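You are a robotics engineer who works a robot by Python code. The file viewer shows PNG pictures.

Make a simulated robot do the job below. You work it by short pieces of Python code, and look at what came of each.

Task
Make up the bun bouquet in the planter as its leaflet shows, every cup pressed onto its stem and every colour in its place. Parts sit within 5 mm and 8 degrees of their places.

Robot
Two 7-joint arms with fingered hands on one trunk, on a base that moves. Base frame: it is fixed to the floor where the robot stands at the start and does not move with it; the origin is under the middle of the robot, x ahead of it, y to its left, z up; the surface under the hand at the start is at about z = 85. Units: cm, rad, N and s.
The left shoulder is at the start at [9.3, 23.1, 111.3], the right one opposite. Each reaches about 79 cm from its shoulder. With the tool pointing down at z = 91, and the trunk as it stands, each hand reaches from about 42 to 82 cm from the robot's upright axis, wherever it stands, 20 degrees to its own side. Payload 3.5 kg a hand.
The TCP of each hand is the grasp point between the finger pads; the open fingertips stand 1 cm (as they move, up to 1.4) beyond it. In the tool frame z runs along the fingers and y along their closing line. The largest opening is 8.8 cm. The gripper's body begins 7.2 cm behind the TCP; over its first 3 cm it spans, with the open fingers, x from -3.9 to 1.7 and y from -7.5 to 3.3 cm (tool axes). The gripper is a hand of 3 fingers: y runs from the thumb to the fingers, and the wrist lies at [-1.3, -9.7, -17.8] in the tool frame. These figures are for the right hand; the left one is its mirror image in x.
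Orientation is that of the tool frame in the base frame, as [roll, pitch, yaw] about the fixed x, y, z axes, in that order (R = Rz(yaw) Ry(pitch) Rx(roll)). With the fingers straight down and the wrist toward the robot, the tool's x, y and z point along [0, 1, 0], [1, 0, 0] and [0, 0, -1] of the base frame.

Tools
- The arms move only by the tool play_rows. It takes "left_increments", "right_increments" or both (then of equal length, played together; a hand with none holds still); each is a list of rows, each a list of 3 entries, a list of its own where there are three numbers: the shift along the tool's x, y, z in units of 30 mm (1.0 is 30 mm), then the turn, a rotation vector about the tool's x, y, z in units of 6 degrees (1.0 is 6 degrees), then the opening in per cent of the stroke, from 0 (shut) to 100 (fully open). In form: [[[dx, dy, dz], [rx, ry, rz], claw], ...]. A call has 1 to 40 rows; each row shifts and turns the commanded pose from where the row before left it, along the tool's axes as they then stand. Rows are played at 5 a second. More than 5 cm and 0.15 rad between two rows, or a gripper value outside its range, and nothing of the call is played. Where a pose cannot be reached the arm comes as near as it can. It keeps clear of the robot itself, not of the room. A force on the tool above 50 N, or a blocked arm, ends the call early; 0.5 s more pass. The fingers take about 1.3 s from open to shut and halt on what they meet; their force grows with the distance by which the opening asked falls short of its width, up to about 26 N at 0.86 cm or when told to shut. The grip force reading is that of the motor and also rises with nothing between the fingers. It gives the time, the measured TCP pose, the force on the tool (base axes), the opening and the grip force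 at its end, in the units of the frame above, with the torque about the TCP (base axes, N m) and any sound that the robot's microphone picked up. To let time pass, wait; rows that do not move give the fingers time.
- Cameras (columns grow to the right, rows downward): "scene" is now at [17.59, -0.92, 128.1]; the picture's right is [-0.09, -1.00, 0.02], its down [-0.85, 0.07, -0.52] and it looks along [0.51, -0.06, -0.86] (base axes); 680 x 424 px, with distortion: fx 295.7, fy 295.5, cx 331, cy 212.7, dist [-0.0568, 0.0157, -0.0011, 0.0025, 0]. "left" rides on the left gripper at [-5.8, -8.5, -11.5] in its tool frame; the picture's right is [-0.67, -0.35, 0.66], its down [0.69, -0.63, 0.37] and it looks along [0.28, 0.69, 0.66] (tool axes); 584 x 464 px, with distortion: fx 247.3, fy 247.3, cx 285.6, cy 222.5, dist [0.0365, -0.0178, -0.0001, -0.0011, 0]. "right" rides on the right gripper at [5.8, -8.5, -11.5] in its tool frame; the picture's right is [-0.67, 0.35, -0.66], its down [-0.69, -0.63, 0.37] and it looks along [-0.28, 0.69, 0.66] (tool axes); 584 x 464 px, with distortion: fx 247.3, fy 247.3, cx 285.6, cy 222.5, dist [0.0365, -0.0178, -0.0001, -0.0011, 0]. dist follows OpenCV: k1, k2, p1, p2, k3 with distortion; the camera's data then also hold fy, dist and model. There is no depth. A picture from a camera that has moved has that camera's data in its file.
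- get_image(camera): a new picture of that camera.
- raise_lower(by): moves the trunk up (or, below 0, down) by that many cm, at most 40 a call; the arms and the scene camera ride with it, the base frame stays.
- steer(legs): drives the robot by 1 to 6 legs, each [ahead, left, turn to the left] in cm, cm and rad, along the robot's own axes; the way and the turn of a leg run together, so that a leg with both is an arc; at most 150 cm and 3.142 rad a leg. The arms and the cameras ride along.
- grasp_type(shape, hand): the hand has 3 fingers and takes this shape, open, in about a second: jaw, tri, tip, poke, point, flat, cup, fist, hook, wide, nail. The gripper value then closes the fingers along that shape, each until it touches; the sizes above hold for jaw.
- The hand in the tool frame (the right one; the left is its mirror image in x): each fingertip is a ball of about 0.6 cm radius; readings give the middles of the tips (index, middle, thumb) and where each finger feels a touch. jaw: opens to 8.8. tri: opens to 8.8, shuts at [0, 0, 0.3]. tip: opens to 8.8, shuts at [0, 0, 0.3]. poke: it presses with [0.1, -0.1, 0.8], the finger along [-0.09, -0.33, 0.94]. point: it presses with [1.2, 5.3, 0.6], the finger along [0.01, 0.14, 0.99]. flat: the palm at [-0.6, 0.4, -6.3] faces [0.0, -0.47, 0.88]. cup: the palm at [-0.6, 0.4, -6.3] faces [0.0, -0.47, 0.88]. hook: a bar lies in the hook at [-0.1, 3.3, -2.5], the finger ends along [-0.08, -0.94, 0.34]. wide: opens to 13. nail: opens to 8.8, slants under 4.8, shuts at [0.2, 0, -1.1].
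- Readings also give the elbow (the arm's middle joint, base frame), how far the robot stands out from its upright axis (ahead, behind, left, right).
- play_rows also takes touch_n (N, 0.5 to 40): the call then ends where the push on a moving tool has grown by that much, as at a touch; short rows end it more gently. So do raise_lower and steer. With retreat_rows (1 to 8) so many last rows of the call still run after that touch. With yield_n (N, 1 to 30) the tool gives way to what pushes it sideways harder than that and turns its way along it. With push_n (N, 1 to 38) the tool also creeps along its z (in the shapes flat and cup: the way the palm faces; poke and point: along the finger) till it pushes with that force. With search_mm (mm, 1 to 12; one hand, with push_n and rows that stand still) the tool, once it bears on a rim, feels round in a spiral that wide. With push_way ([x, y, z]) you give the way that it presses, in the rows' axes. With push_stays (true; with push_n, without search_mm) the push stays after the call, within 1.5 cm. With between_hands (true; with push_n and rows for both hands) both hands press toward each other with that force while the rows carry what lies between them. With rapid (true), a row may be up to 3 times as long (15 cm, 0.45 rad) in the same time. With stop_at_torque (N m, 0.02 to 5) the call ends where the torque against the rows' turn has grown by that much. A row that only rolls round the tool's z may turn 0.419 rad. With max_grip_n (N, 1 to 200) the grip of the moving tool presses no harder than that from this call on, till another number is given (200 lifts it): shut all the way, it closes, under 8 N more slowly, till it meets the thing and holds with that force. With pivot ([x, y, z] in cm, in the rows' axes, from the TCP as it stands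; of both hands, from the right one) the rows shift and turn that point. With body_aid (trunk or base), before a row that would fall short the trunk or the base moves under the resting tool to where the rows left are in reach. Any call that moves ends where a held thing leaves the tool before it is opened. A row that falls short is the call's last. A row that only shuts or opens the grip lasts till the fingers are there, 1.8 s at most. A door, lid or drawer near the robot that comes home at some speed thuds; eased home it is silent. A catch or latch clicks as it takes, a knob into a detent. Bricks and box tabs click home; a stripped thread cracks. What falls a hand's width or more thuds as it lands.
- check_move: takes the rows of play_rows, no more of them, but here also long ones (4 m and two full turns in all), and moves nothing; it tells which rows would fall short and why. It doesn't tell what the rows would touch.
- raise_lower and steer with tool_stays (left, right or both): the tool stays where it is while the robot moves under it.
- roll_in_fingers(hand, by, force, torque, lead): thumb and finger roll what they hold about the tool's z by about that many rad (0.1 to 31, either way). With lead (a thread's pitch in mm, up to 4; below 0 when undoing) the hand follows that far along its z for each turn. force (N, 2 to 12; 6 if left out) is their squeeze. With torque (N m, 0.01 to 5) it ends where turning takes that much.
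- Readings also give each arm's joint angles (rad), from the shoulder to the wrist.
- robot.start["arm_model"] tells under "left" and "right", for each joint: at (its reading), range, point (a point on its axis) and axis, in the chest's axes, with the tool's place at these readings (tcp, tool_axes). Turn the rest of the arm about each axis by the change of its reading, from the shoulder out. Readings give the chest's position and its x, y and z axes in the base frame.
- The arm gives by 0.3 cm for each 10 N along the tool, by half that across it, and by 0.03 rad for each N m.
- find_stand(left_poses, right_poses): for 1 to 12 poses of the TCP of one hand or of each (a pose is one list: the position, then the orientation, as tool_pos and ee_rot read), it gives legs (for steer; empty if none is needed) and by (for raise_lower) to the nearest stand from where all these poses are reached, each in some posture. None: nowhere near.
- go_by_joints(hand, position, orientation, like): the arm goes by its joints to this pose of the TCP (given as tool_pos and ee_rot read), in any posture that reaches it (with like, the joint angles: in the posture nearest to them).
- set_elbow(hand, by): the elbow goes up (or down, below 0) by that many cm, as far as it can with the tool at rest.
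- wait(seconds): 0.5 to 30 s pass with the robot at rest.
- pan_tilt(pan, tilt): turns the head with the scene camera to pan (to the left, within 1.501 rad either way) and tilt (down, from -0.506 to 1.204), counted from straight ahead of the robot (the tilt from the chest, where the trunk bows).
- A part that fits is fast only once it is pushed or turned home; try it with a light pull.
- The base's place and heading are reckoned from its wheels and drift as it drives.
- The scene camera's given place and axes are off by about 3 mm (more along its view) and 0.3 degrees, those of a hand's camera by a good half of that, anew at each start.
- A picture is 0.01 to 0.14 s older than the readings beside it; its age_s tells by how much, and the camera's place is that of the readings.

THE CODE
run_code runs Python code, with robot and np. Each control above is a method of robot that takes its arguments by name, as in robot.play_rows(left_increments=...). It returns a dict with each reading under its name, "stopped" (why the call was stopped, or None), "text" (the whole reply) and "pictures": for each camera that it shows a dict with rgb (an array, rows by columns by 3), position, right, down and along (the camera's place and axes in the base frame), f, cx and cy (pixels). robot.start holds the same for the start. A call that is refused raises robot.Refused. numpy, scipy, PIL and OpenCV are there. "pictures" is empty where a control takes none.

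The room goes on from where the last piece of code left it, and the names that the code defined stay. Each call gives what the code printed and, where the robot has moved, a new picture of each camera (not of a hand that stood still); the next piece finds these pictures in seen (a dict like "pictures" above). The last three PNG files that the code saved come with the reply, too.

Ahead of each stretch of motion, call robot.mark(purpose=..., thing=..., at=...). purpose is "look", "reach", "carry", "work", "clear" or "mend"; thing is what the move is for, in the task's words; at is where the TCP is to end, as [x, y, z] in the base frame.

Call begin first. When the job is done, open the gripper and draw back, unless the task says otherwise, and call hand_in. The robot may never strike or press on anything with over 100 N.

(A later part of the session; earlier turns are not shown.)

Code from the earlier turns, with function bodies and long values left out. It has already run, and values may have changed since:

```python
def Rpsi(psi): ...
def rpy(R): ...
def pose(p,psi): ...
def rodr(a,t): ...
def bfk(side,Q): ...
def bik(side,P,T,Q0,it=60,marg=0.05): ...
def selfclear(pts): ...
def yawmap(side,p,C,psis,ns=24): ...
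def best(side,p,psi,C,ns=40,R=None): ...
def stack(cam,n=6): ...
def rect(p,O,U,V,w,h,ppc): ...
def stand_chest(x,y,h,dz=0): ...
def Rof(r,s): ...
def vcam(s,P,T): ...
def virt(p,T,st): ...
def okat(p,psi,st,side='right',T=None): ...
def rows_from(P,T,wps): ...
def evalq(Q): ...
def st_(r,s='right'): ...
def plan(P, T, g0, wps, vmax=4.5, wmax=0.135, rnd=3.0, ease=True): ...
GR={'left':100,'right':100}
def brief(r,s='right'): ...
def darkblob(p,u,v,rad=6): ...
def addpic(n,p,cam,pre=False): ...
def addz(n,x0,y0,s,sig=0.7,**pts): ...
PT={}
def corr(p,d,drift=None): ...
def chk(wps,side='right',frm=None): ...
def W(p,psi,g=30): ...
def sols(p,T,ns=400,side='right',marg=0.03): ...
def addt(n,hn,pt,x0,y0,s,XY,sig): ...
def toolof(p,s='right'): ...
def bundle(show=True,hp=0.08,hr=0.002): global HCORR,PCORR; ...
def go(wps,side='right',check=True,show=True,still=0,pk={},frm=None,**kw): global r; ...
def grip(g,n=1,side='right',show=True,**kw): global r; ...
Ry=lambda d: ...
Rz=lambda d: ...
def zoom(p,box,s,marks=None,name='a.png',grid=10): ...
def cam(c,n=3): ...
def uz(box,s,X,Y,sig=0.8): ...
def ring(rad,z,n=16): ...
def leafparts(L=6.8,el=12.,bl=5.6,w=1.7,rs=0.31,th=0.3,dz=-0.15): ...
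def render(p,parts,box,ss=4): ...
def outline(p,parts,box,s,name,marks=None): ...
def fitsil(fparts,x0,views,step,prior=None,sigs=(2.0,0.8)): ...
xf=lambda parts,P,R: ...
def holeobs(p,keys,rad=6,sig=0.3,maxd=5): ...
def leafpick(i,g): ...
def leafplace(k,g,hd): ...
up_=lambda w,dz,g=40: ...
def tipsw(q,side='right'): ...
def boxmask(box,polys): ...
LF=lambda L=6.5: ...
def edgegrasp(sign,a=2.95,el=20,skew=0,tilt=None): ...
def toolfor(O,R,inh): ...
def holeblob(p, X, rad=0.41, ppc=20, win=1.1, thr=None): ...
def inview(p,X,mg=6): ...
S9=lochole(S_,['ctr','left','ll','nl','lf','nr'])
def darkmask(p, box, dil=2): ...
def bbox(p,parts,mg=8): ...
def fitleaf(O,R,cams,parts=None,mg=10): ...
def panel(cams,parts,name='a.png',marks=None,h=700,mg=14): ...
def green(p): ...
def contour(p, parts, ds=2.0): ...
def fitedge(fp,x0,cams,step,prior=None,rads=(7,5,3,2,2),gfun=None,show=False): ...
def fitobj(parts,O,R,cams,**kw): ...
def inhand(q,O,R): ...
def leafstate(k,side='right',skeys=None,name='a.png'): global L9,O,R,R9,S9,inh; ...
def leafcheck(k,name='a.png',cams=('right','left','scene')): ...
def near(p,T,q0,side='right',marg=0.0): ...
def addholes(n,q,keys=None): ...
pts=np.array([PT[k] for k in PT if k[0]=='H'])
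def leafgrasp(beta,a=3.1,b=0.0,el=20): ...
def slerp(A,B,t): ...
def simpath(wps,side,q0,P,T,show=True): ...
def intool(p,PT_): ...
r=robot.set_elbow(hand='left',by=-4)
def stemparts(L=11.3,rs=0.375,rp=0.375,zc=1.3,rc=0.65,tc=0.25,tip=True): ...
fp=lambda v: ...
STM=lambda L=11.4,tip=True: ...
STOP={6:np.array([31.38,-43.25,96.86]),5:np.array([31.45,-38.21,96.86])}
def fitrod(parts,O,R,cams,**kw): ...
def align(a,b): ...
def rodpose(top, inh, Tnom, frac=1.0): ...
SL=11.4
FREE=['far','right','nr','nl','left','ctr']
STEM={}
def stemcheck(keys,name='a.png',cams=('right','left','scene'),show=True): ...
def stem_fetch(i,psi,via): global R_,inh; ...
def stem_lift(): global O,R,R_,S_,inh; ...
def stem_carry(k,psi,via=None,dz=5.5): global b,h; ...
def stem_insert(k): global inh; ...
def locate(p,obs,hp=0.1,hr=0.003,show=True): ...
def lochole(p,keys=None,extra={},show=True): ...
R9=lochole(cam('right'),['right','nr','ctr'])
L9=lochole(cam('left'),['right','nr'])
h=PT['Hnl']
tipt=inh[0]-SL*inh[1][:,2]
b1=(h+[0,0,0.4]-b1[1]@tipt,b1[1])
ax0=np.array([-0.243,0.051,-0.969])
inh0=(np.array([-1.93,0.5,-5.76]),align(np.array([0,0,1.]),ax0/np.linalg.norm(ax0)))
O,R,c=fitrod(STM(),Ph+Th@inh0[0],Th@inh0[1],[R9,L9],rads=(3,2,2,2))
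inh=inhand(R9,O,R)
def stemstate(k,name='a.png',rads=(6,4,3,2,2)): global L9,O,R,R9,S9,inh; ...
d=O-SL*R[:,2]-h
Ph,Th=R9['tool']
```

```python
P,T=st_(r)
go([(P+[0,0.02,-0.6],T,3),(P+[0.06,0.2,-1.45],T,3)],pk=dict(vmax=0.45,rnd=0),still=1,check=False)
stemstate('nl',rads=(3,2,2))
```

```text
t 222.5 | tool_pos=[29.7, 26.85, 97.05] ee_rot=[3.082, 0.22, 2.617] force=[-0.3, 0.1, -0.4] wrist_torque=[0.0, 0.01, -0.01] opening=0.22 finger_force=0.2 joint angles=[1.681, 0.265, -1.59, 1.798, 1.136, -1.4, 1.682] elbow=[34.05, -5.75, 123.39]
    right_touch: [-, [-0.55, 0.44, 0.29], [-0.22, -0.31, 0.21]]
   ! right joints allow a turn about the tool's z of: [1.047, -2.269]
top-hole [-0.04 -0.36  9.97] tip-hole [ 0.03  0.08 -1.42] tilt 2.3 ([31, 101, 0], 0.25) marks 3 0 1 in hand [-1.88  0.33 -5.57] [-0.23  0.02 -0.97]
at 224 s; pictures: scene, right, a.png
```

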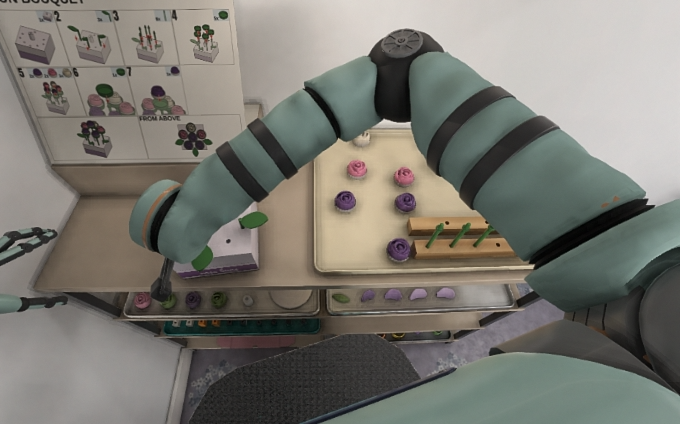

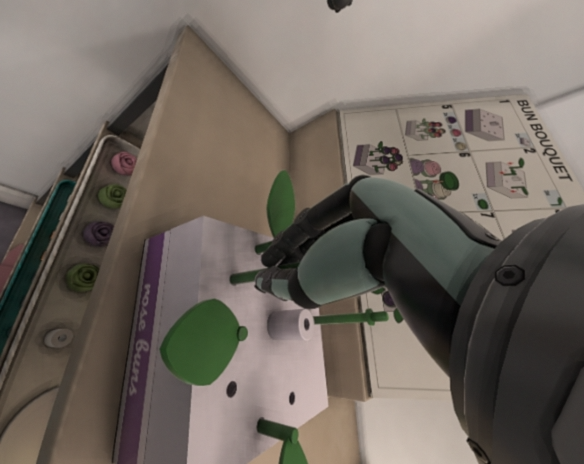

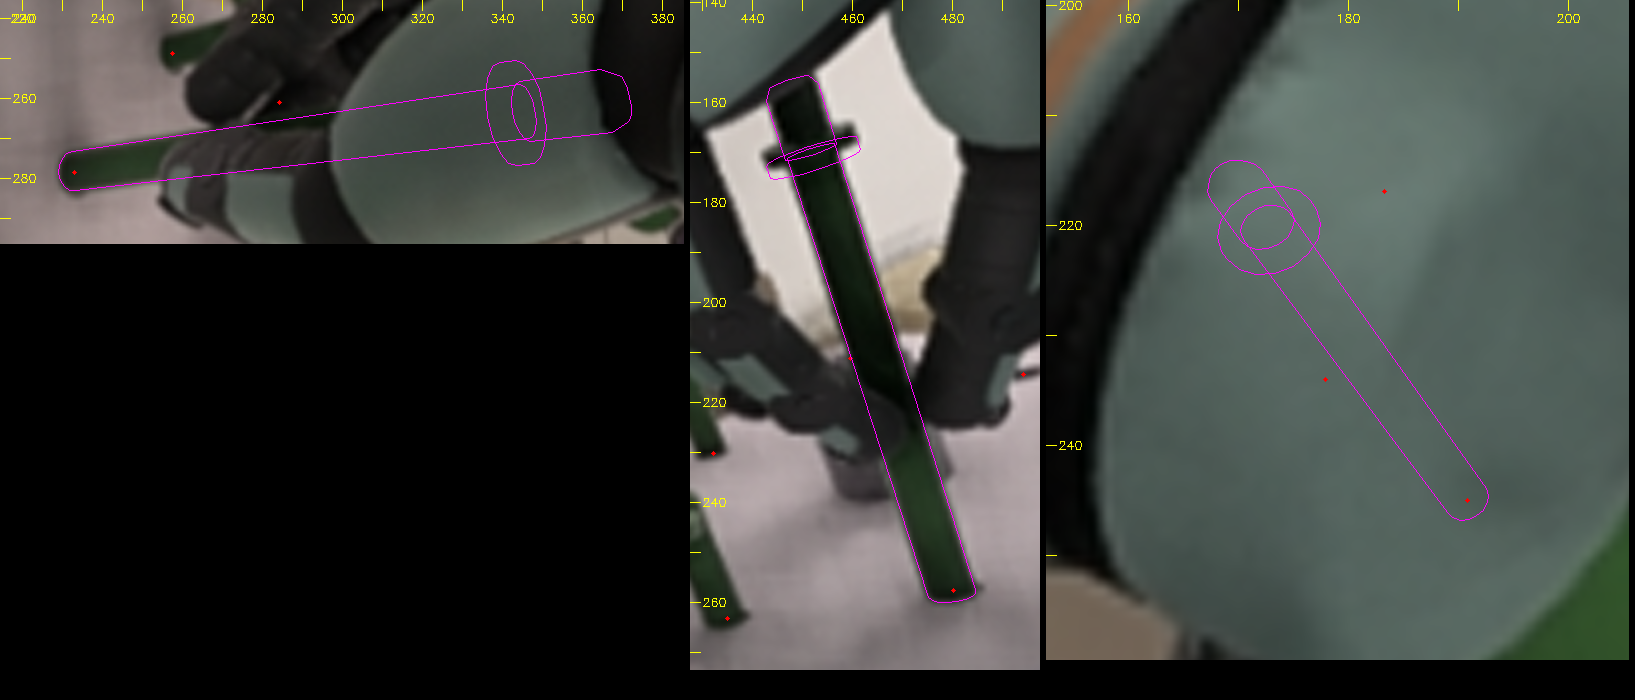

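```python
P,T=st_(r);robot.mark(purpose='clear',thing='stem',at=(P+[0,0,6]).tolist())
grip(14,2)
FREE.remove('nl');_=stemcheck(['nl'],'a.png',cams=('right','left'))
if abs(STEM['nl'][0][2]-h[2]-7.4)<0.4:
    go([(P+[0,0.1,0.8],T,26),(P+[0.2,0.1,3.0],T,28),(P+[0.3,0,6.5],slerp(T,Rpsi(60),0.6),30)],pk=dict(vmax=1.6,rnd=0.5),check=False)
    _=stemcheck(['nl'],'b.png')
```

```text
t 225.8 | tool_pos=[29.67, 26.87, 97.1] ee_rot=[3.083, 0.222, 2.617] force=[-0.1, 0.5, 0.1] wrist_torque=[-0.01, -0.01, 0.01] opening=1.16 finger_force=0.0 joint angles=[1.681, 0.265, -1.588, 1.798, 1.138, -1.4, 1.684] elbow=[34.05, -5.75, 123.39]
   ! right joints allow a turn about the tool's z of: [1.047, -2.269]
   tips [[0.49, 1.29, 0.26], [-0.88, 1.22, 0.29], [0.06, -1.33, 0.27]]
nl top-hole [-0.16 -0.22  7.07] tilt 1.8 ([45, 70], 0.22)
t 229.1 | tool_pos=[29.79, 26.9, 103.58] ee_rot=[3.119, 0.089, 2.622] force=[0.4, -0.2, -0.1] wrist_torque=[0.0, -0.01, 0.0] opening=2.74 finger_force=0.1 joint angles=[1.749, 0.377, -1.452, 1.819, 1.356, -1.332, 1.552] elbow=[34.46, -8.14, 126.88]
   ! right joints allow a turn about the tool's z of: [1.222, -2.269]
nl top-hole [-0.15 -0.25  7.46] tilt 1.7 ([64, 84, 24], 0.14)
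at 231 s; pictures: scene, right, a.png, b.png
```

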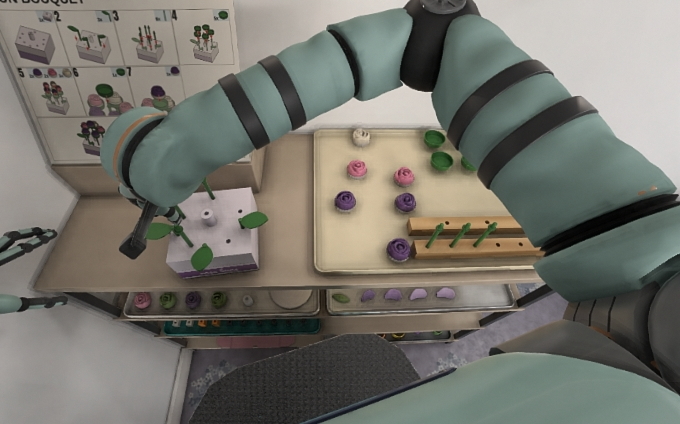

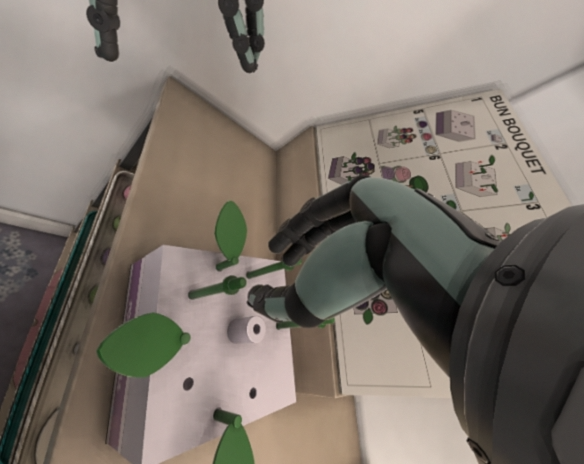

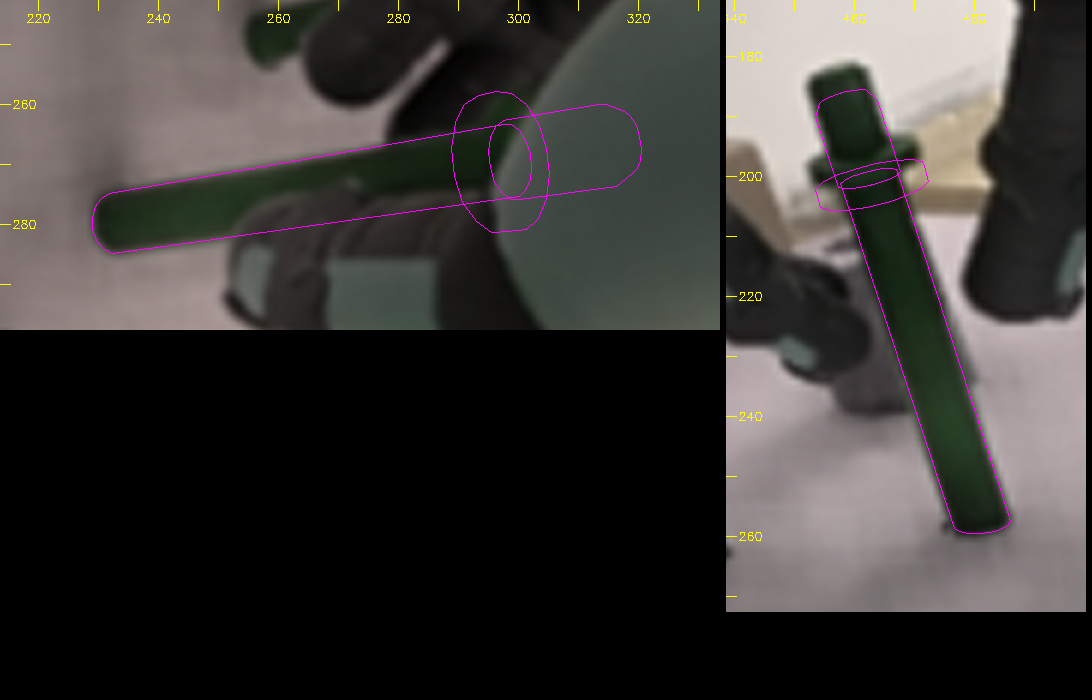

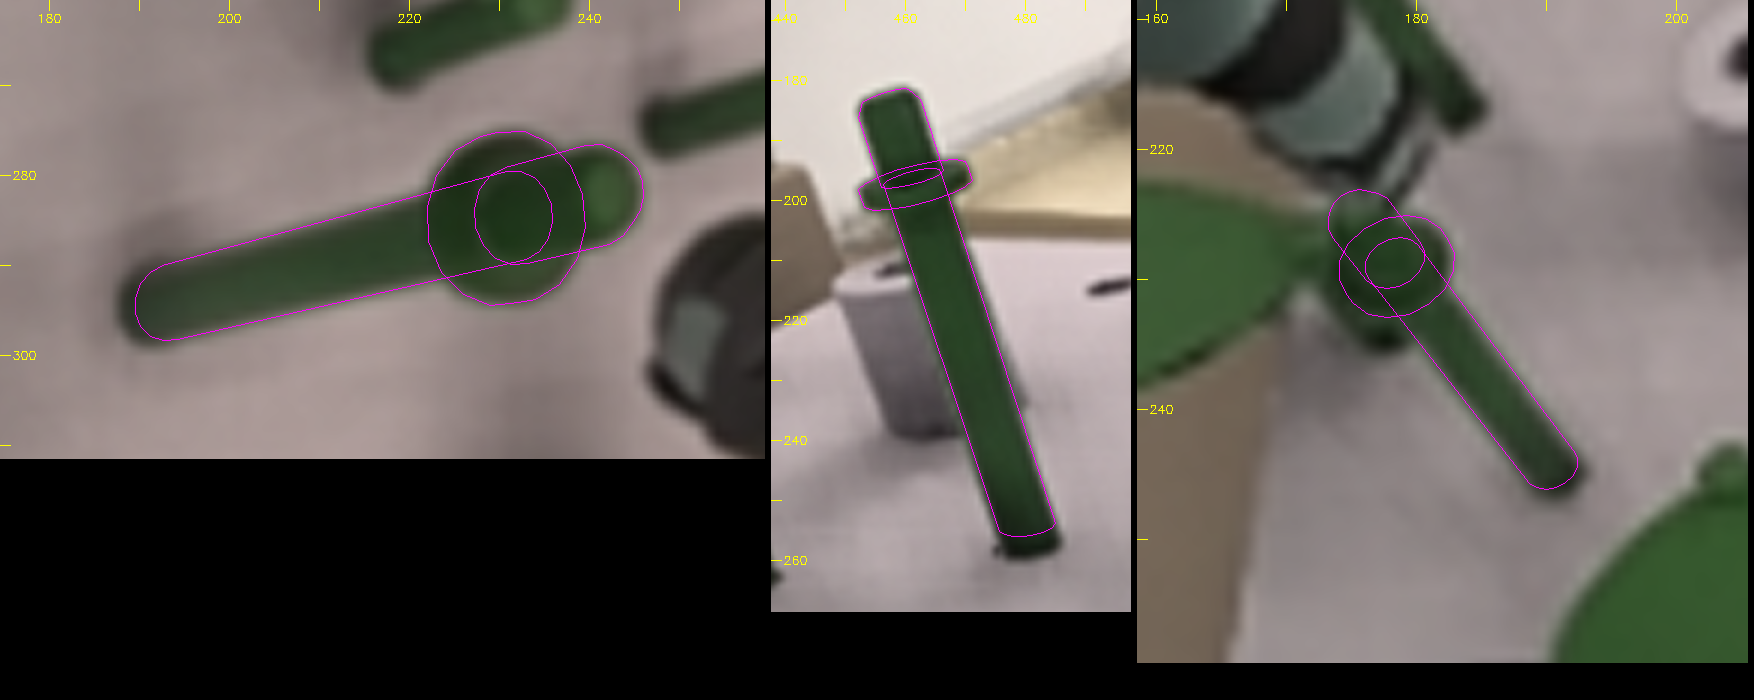

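```python
def stem_insert(k):
    h=PT['H'+k];Ph,Th=R9['tool']
    b1=rodpose(h+[0,0,SL+0.3],inh,Th)
    go([up_(b1,0,3)],frm=R9['tool'],pk=dict(vmax=0.6,wmax=0.04),check=False,show=False,still=1)
    stemstate(k,rads=(4,3,2,2));d=O-SL*R[:,2]-h
    if np.hypot(*d[:2])>0.15:
        Ph,Th=R9['tool'];go([(Ph-[d[0],d[1],d[2]-0.22],Th,3)],frm=R9['tool'],pk=dict(vmax=0.5),check=False,show=False,still=1)
        stemstate(k,rads=(3,2,2));d=O-SL*R[:,2]-h
        if np.hypot(*d[:2])>0.16: print('NOT ALIGNED');return False
    Ph,Th=R9['tool'];top=O.copy()
    go([(Ph-[d[0]*0.7,d[1]*0.7,d[2]+1.1],Th,3)],frm=R9['tool'],pk=dict(vmax=0.5,ease=False),check=False,show=False,touch_n=2.5)
    stemstate(k,rads=(4,3,2,2));d=O-SL*R[:,2]-h
    if r['stopped'] or d[2]>-0.7 or np.hypot(*d[:2])>0.3: print('NOT IN');return False
    Ph,Th=R9['tool'];e=O-h
    go([(Ph-[e[0]*0.8,e[1]*0.8,d[2]+3.85],Th,3)],frm=R9['tool'],pk=dict(vmax=0.8,ease=False),check=False,touch_n=2.5)
    P,T=st_(r);robot.mark(purpose='clear',thing='stem',at=(P+[0,0,5]).tolist())
    grip(26,show=False);go([(P+[0,0,5.0],slerp(T,Rpsi(58),0.4),30)],pk=dict(vmax=2.5),show=False,check=False)
    FREE.remove(k);stemcheck([k],'b.png');return True
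stem_fetch(3,66,[W((33,14,107),60,30),W((36,-14,105),64,30)])
robot.mark(purpose='carry',thing='stem',at=[37.5,19.0,98.6])
stem_lift()
assert r['stopped'] is None and abs(inh[0][2]+1.8)<0.5
stem_carry('right',58,[40,-5,109.5],6.0)
```

```text
t 235.4 | tool_pos=[31.22, -28.04, 97.98] ee_rot=[3.141, 0.003, 2.72] force=[-0.3, 0.7, -0.7] wrist_torque=[0.01, 0.01, -0.01] opening=2.61 finger_force=0.0 joint angles=[1.339, 2.189, -1.908, 2.269, 2.47, -0.578, -1.056] elbow=[7.4, -47.18, 133.07]
   ! right joints allow a turn about the tool's z of: [0.349, -3.665]
stem seen off by [ 0.03 -0.08] ([54], 0.56)
t 238.2 | tool_pos=[31.14, -28.11, 95.41] ee_rot=[3.139, 0.003, 2.72] force=[0.7, 0.6, 0.0] wrist_torque=[0.0, 0.01, -0.03] opening=0.69 finger_force=3.1 joint angles=[1.34, 2.126, -2.0, 2.236, 2.491, -0.485, -1.175] elbow=[9.03, -47.28, 132.51]
    right_touch: [[0.14, 0.59, -0.26], [-0.53, 0.5, 0.3], [-0.21, -0.52, -0.28]]
   ! right joints allow a turn about the tool's z of: [0.349, -3.665]
   tips [[0.53, 0.69, 0.3], [-0.88, 0.9, 0.25], [0.0, -0.87, 0.16]]
t 239.8 | tool_pos=[31.25, -28.13, 99.37] ee_rot=[3.141, 0.003, 2.72] force=[0.0, 0.0, 0.0] wrist_torque=[-0.03, 0.05, 0.01] opening=0.64 finger_force=2.7 joint angles=[1.337, 2.222, -1.859, 2.276, 2.489, -0.632, -1.023] elbow=[6.79, -46.81, 133.46]
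    right_touch: [-, [-0.56, 0.51, 0.04], [-0.12, -0.39, -0.1]]
   ! right joints allow a turn about the tool's z of: [0.349, -3.665]
in hand [-0.63  0.37 -1.76] [-0.11  0.09 -0.99] ([77, 38], 0.3)
t 246.3 | tool_pos=[36.91, 19.03, 103.77] ee_rot=[3.051, 0.103, 2.579] force=[0.2, -0.7, -0.3] wrist_torque=[-0.01, 0.0, 0.01] opening=0.22 finger_force=0.6 joint angles=[1.611, 0.686, -1.442, 1.988, 1.215, -1.236, 1.435] elbow=[36.25, -18.19, 125.83]
    right_touch: [-, [-0.66, 0.35, 0.22], [-0.27, -0.53, -0.02]]
   ! right joints allow a turn about the tool's z of: [1.222, -2.443]
top-hole [-0.05 -0.28 12.72] tip-hole [-0.23 -0.24  1.32] tilt 0.9 ([73, 90, 8], 0.17) marks 2 1 2 in hand [-0.73  0.32 -1.91] [-0.12  0.09 -0.99]
at 248 s; pictures: scene, right, a.png
```

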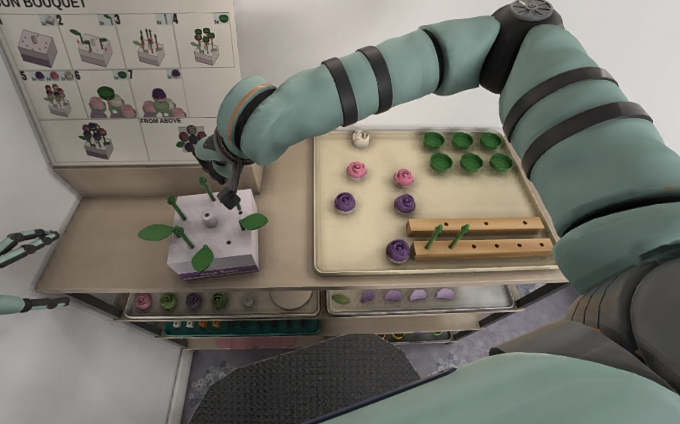

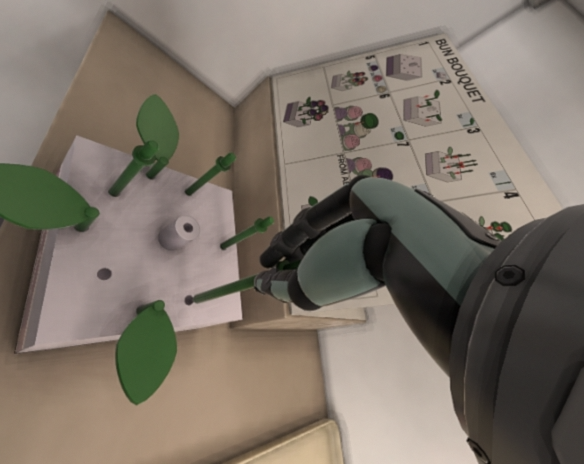

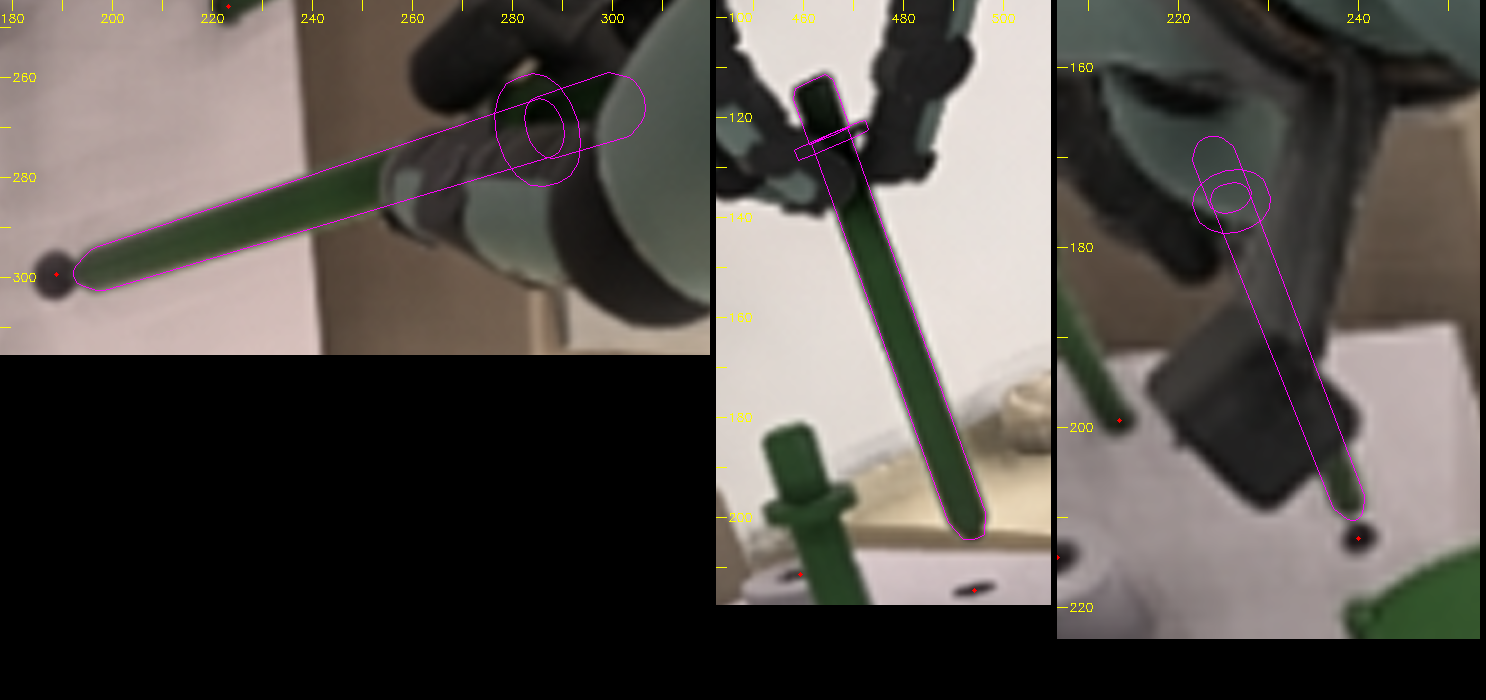

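```python
robot.mark(purpose='carry',thing='stem',at=(PT['Hright']+[0,0,5.6]).tolist())
print(stem_insert('right'))
```

```text
top-hole [-0.04  0.04 11.63] tip-hole [-0.09  0.07  0.23] tilt 0.3 ([68, 90, 4], 0.16) marks 2 0 2 in hand [-0.75  0.34 -1.88] [-0.12  0.09 -0.99]
top-hole [-0.01  0.1  10.28] tip-hole [ 0.02  0.02 -1.12] tilt 0.4 ([61, 83, 0], 0.16) marks 2 0 2 in hand [-0.71  0.33 -1.89] [-0.11  0.1  -0.99]
t 256.3 | tool_pos=[36.96, 19.14, 98.49] ee_rot=[3.047, 0.114, 2.578] force=[0.0, -0.6, -0.3] wrist_torque=[0.03, 0.02, 0.0] opening=0.22 finger_force=0.0 joint angles=[1.503, 0.628, -1.485, 1.95, 1.052, -1.22, 1.459] elbow=[36.43, -17.59, 121.87]
    right_touch: [-, [-0.81, 0.44, 0.18], [-0.32, -0.36, -0.04]]
   ! right joints allow a turn about the tool's z of: [1.047, -4.887]
right top-hole [ 0.07 -0.02  7.46] tilt 0.1 ([59, 64, 18], 0.13)
True
at 261 s; pictures: scene, right, a.png, b.png
```

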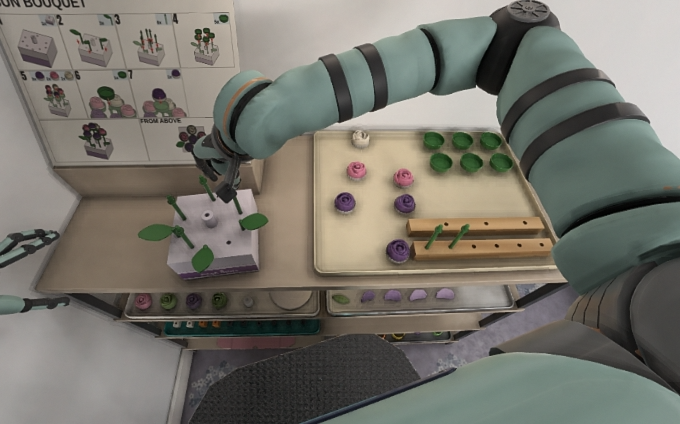

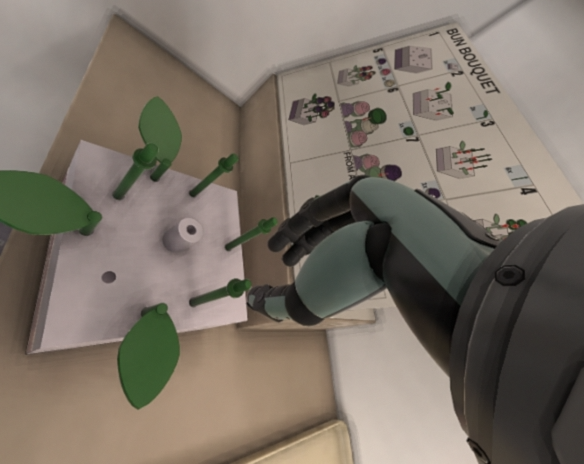

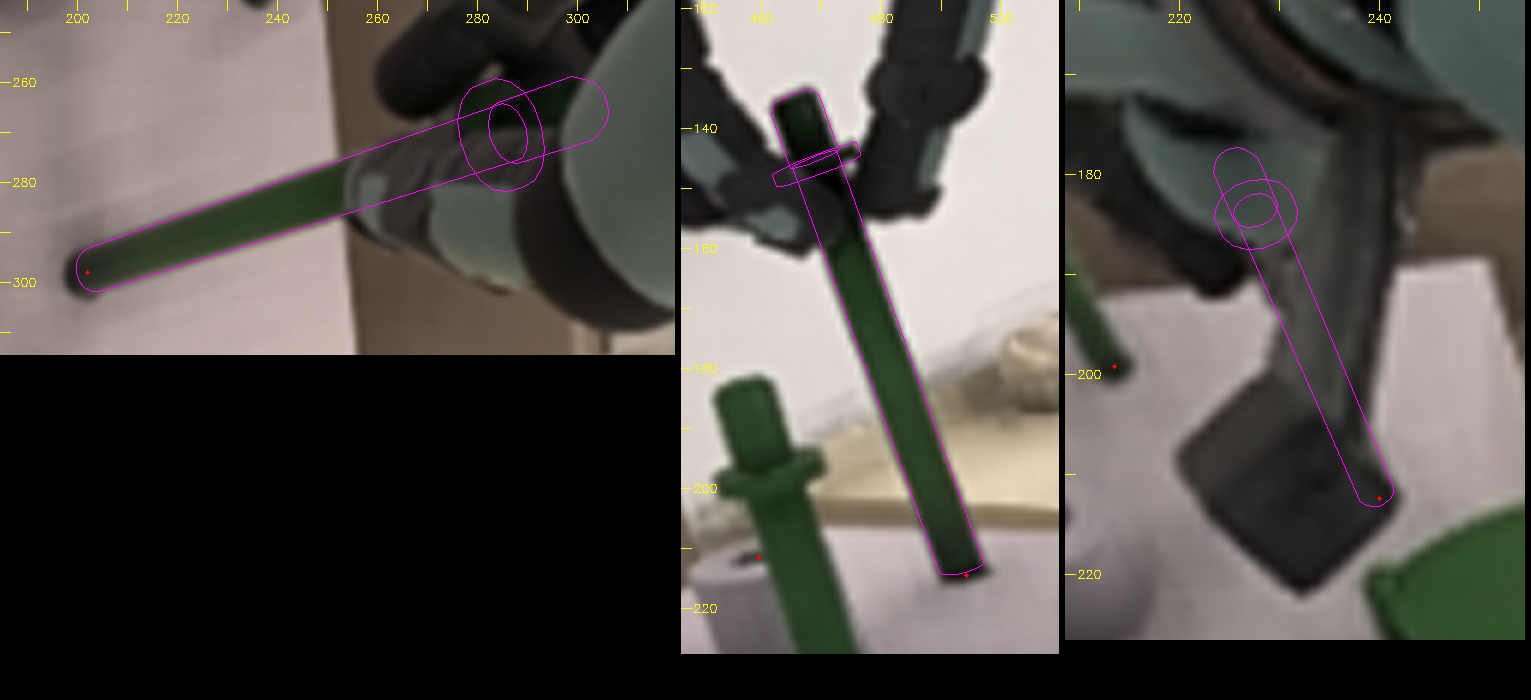

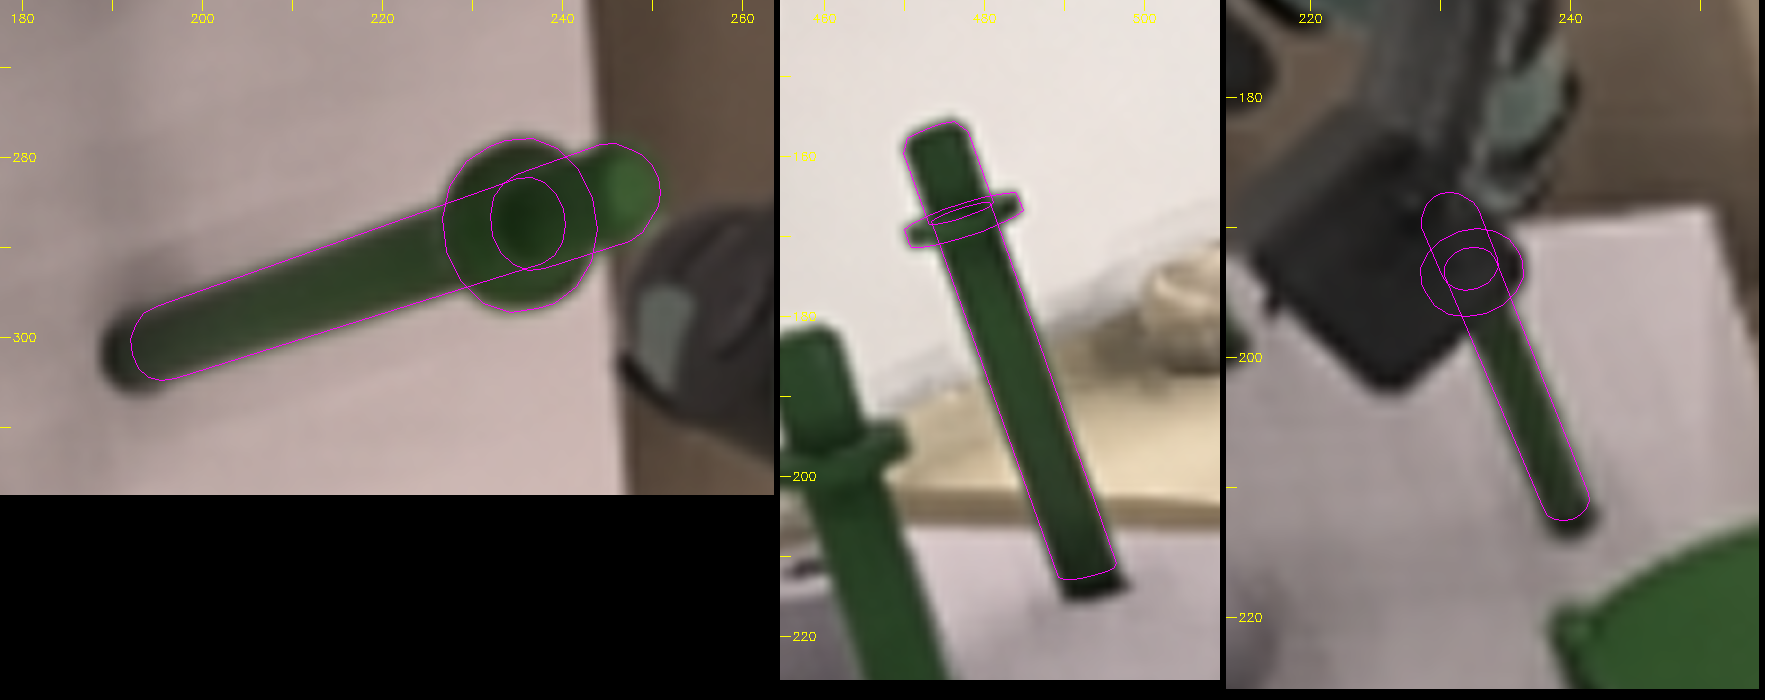

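```python
print(STOP[2],STOP[1],FREE,GR)
stem_fetch(2,70,[W((37,13,106.5),60,30),W((35,-12,105),68,30)])
robot.mark(purpose='carry',thing='stem',at=(PT['Hnr']+[0,0,5.6]).tolist())
stem_lift()
```

```text
[ 31.45 -23.32  96.85] [ 31.47 -18.37  96.85] ['nr', 'ctr'] {'left': np.float64(100.0), 'right': np.float64(30.0)}
t 264.3 | tool_pos=[30.97, -23.27, 98.13] ee_rot=[3.14, -0.008, 2.787] force=[-0.5, -0.6, -0.2] wrist_torque=[0.02, -0.02, 0.0] opening=2.31 finger_force=0.1 joint angles=[1.175, 2.096, -1.684, 2.356, 2.323, -0.504, -0.871] elbow=[10.51, -46.59, 132.91]
   ! right joints allow a turn about the tool's z of: [0.175, -3.665]
stem seen off by [-0.01  0.09] ([55], 0.29)
t 267.1 | tool_pos=[31.09, -23.14, 95.24] ee_rot=[3.138, 0.002, 2.788] force=[-0.2, 0.1, -0.2] wrist_torque=[0.01, 0.01, 0.01] opening=0.37 finger_force=2.2 joint angles=[1.131, 2.028, -1.738, 2.332, 2.271, -0.391, -0.942] elbow=[12.25, -46.71, 131.97]
    right_touch: [[0.2, 0.48, -0.31], [-0.61, 0.44, 0.26], [-0.09, -0.49, -0.3]]
   ! right joints allow a turn about the tool's z of: [0.0, -3.665]
   tips [[0.57, 0.46, 0.39], [-0.86, 0.75, 0.19], [0.07, -0.92, 0.13]]
t 268.7 | tool_pos=[31.07, -23.11, 99.2] ee_rot=[3.138, 0.002, 2.788] force=[-0.2, 0.6, -0.1] wrist_torque=[0.0, 0.02, -0.02] opening=0.42 finger_force=3.4 joint angles=[1.175, 2.124, -1.651, 2.372, 2.34, -0.531, -0.859] elbow=[9.45, -46.63, 133.62]
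    right_touch: [[0.24, 0.52, -0.21], [-0.58, 0.4, 0.15], [-0.11, -0.37, -0.09]]
   ! right joints allow a turn about the tool's z of: [0.175, -3.491]
in hand [-0.48  0.21 -1.89] [-0.11  0.06 -0.99] ([80, 37], 0.26)
at 270 s; pictures: scene, right, a.png
```

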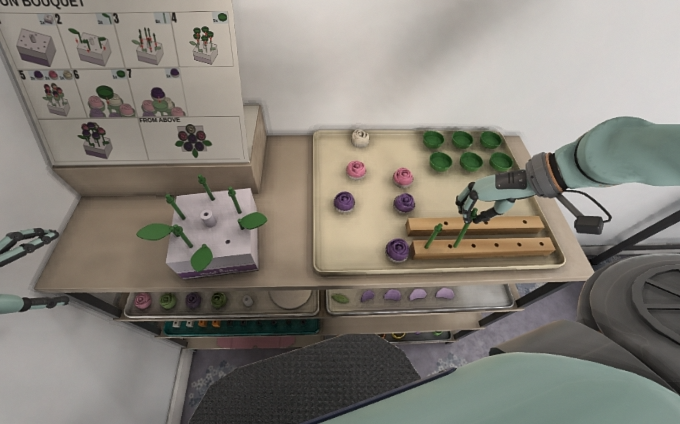

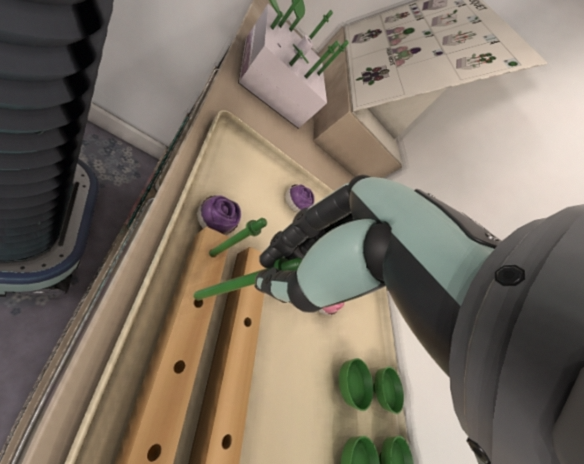

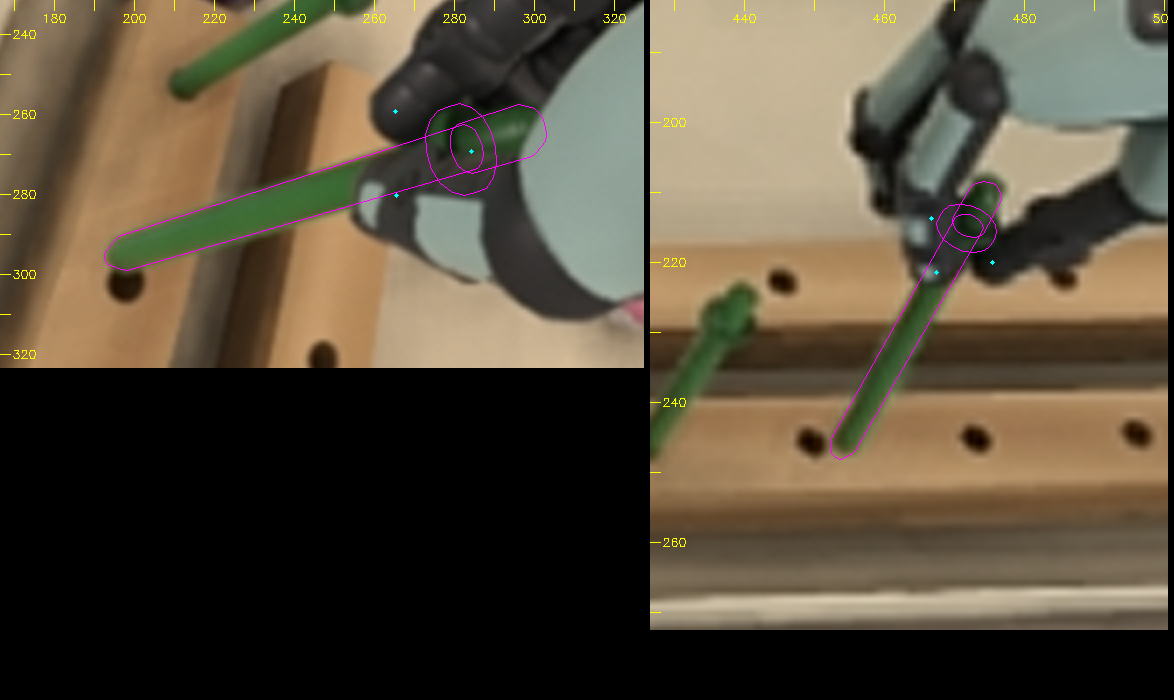

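```python
assert abs(inh[0][2]+1.8)<0.5
stem_carry('nr',60,via=[35,-5,109.5],dz=6.0)
```

```text
t 276.5 | tool_pos=[30.42, 20.54, 103.37] ee_rot=[3.088, 0.105, 2.622] force=[0.0, 0.1, -0.1] wrist_torque=[0.03, 0.0, -0.01] opening=0.55 finger_force=3.5 joint angles=[1.653, 0.571, -1.44, 2.075, 1.262, -1.391, 1.611] elbow=[36.14, -14.37, 125.82]
    right_touch: [[0.09, 0.26, 0.13], [-0.59, 0.36, 0.18], [-0.14, -0.34, -0.05]]
   ! right joints allow a turn about the tool's z of: [1.047, -2.443]
top-hole [ 0.07 -0.01 12.46] tip-hole [-0.67  0.14  1.09] tilt 3.8 ([71, 90, 22], 0.18) marks 1 1 0 in hand [-0.7   0.23 -2.02] [-0.17  0.07 -0.98]
at 278 s; pictures: scene, right, a.png
```

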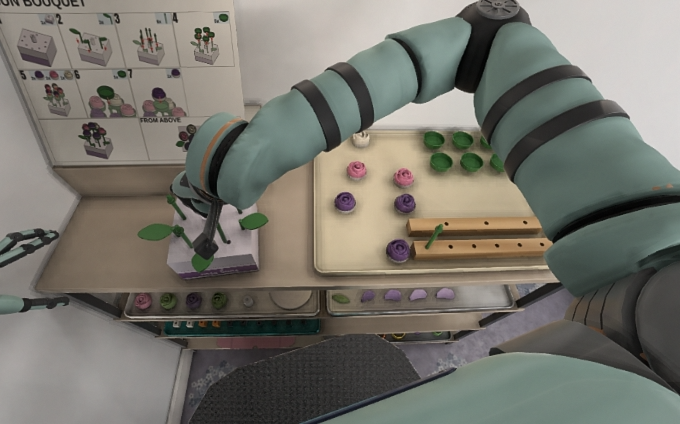

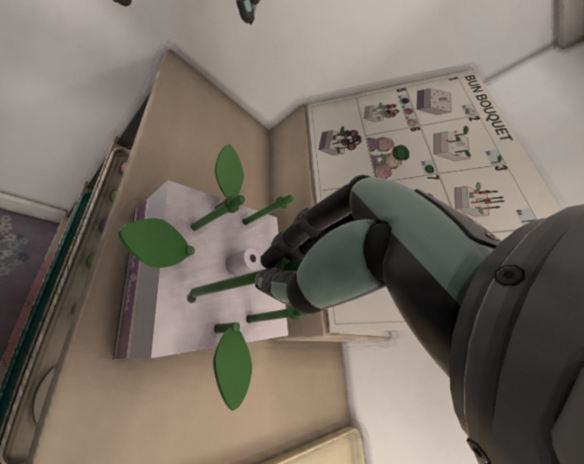

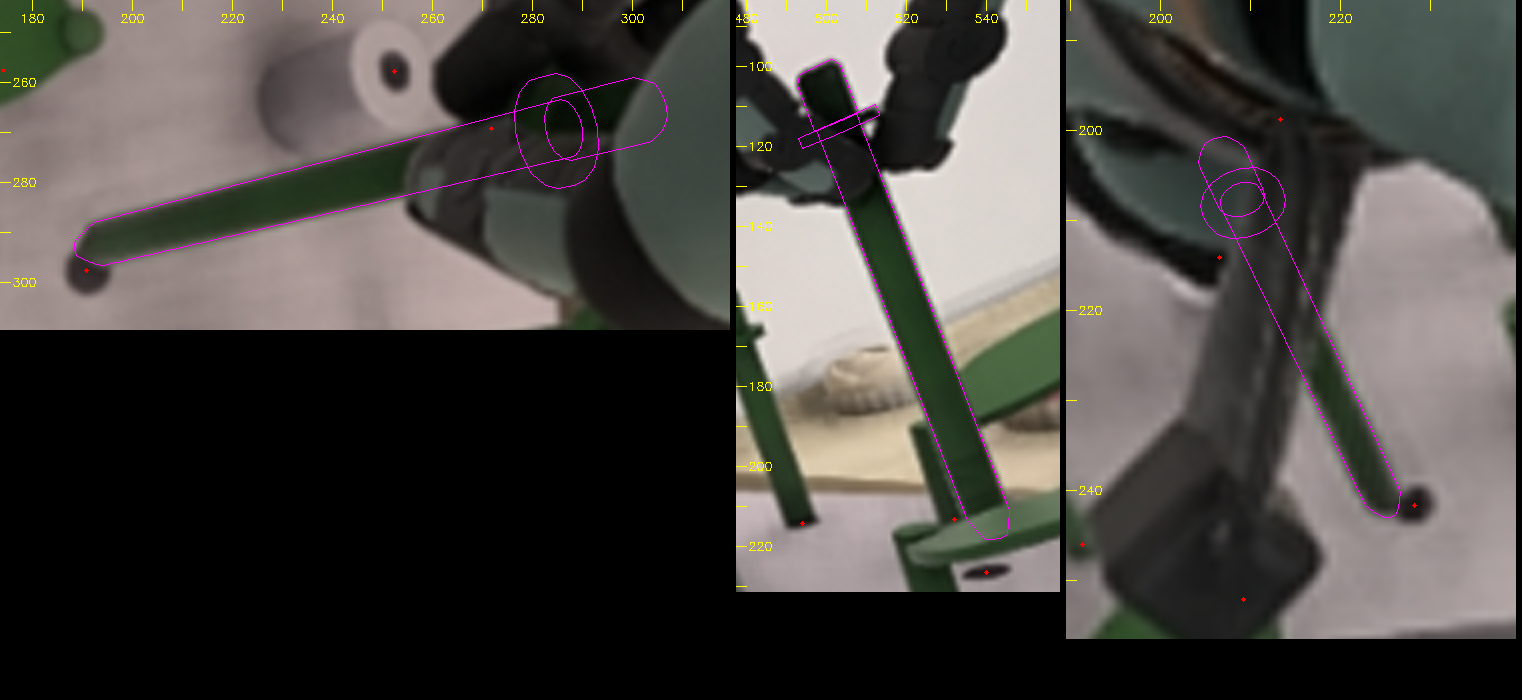

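```python
print(stem_insert('nr'))
```

```text
top-hole [-0.03 -0.02 11.76] tip-hole [0.17 0.04 0.37] tilt 1.0 ([70, 96, 17], 0.27) marks 1 0 0 in hand [-0.71  0.21 -1.94] [-0.16  0.06 -0.99]
top-hole [-0.24 -0.02 11.6 ] tip-hole [-0.04 -0.1   0.21] tilt 1.1 ([71, 94, 15], 0.21) marks 1 0 0 in hand [-0.66  0.21 -2.04] [-0.15  0.07 -0.99]
top-hole [-0.22 -0.06 10.3 ] tip-hole [ 0.06 -0.04 -1.09] tilt 1.4 ([66, 74, 11], 0.18) marks 0 0 0 in hand [-0.61  0.15 -1.95] [-0.15  0.06 -0.99]
t 291.3 | tool_pos=[30.57, 20.45, 98.35] ee_rot=[3.065, 0.17, 2.617] force=[0.6, 0.8, -0.2] wrist_torque=[-0.02, 0.01, 0.02] opening=0.45 finger_force=2.9 joint angles=[1.566, 0.501, -1.525, 2.051, 1.082, -1.433, 1.667] elbow=[35.76, -13.34, 122.36]
    right_touch: [[0.15, 0.34, 0.13], [-0.72, 0.4, 0.19], [-0.18, -0.37, 0.04]]
   ! right joints allow a turn about the tool's z of: [0.873, -5.061]
nr top-hole [0.   0.03 7.48] tilt 0.7 ([69, 61, 25], 0.18)
True
at 296 s; pictures: scene, right, a.png, b.png
```

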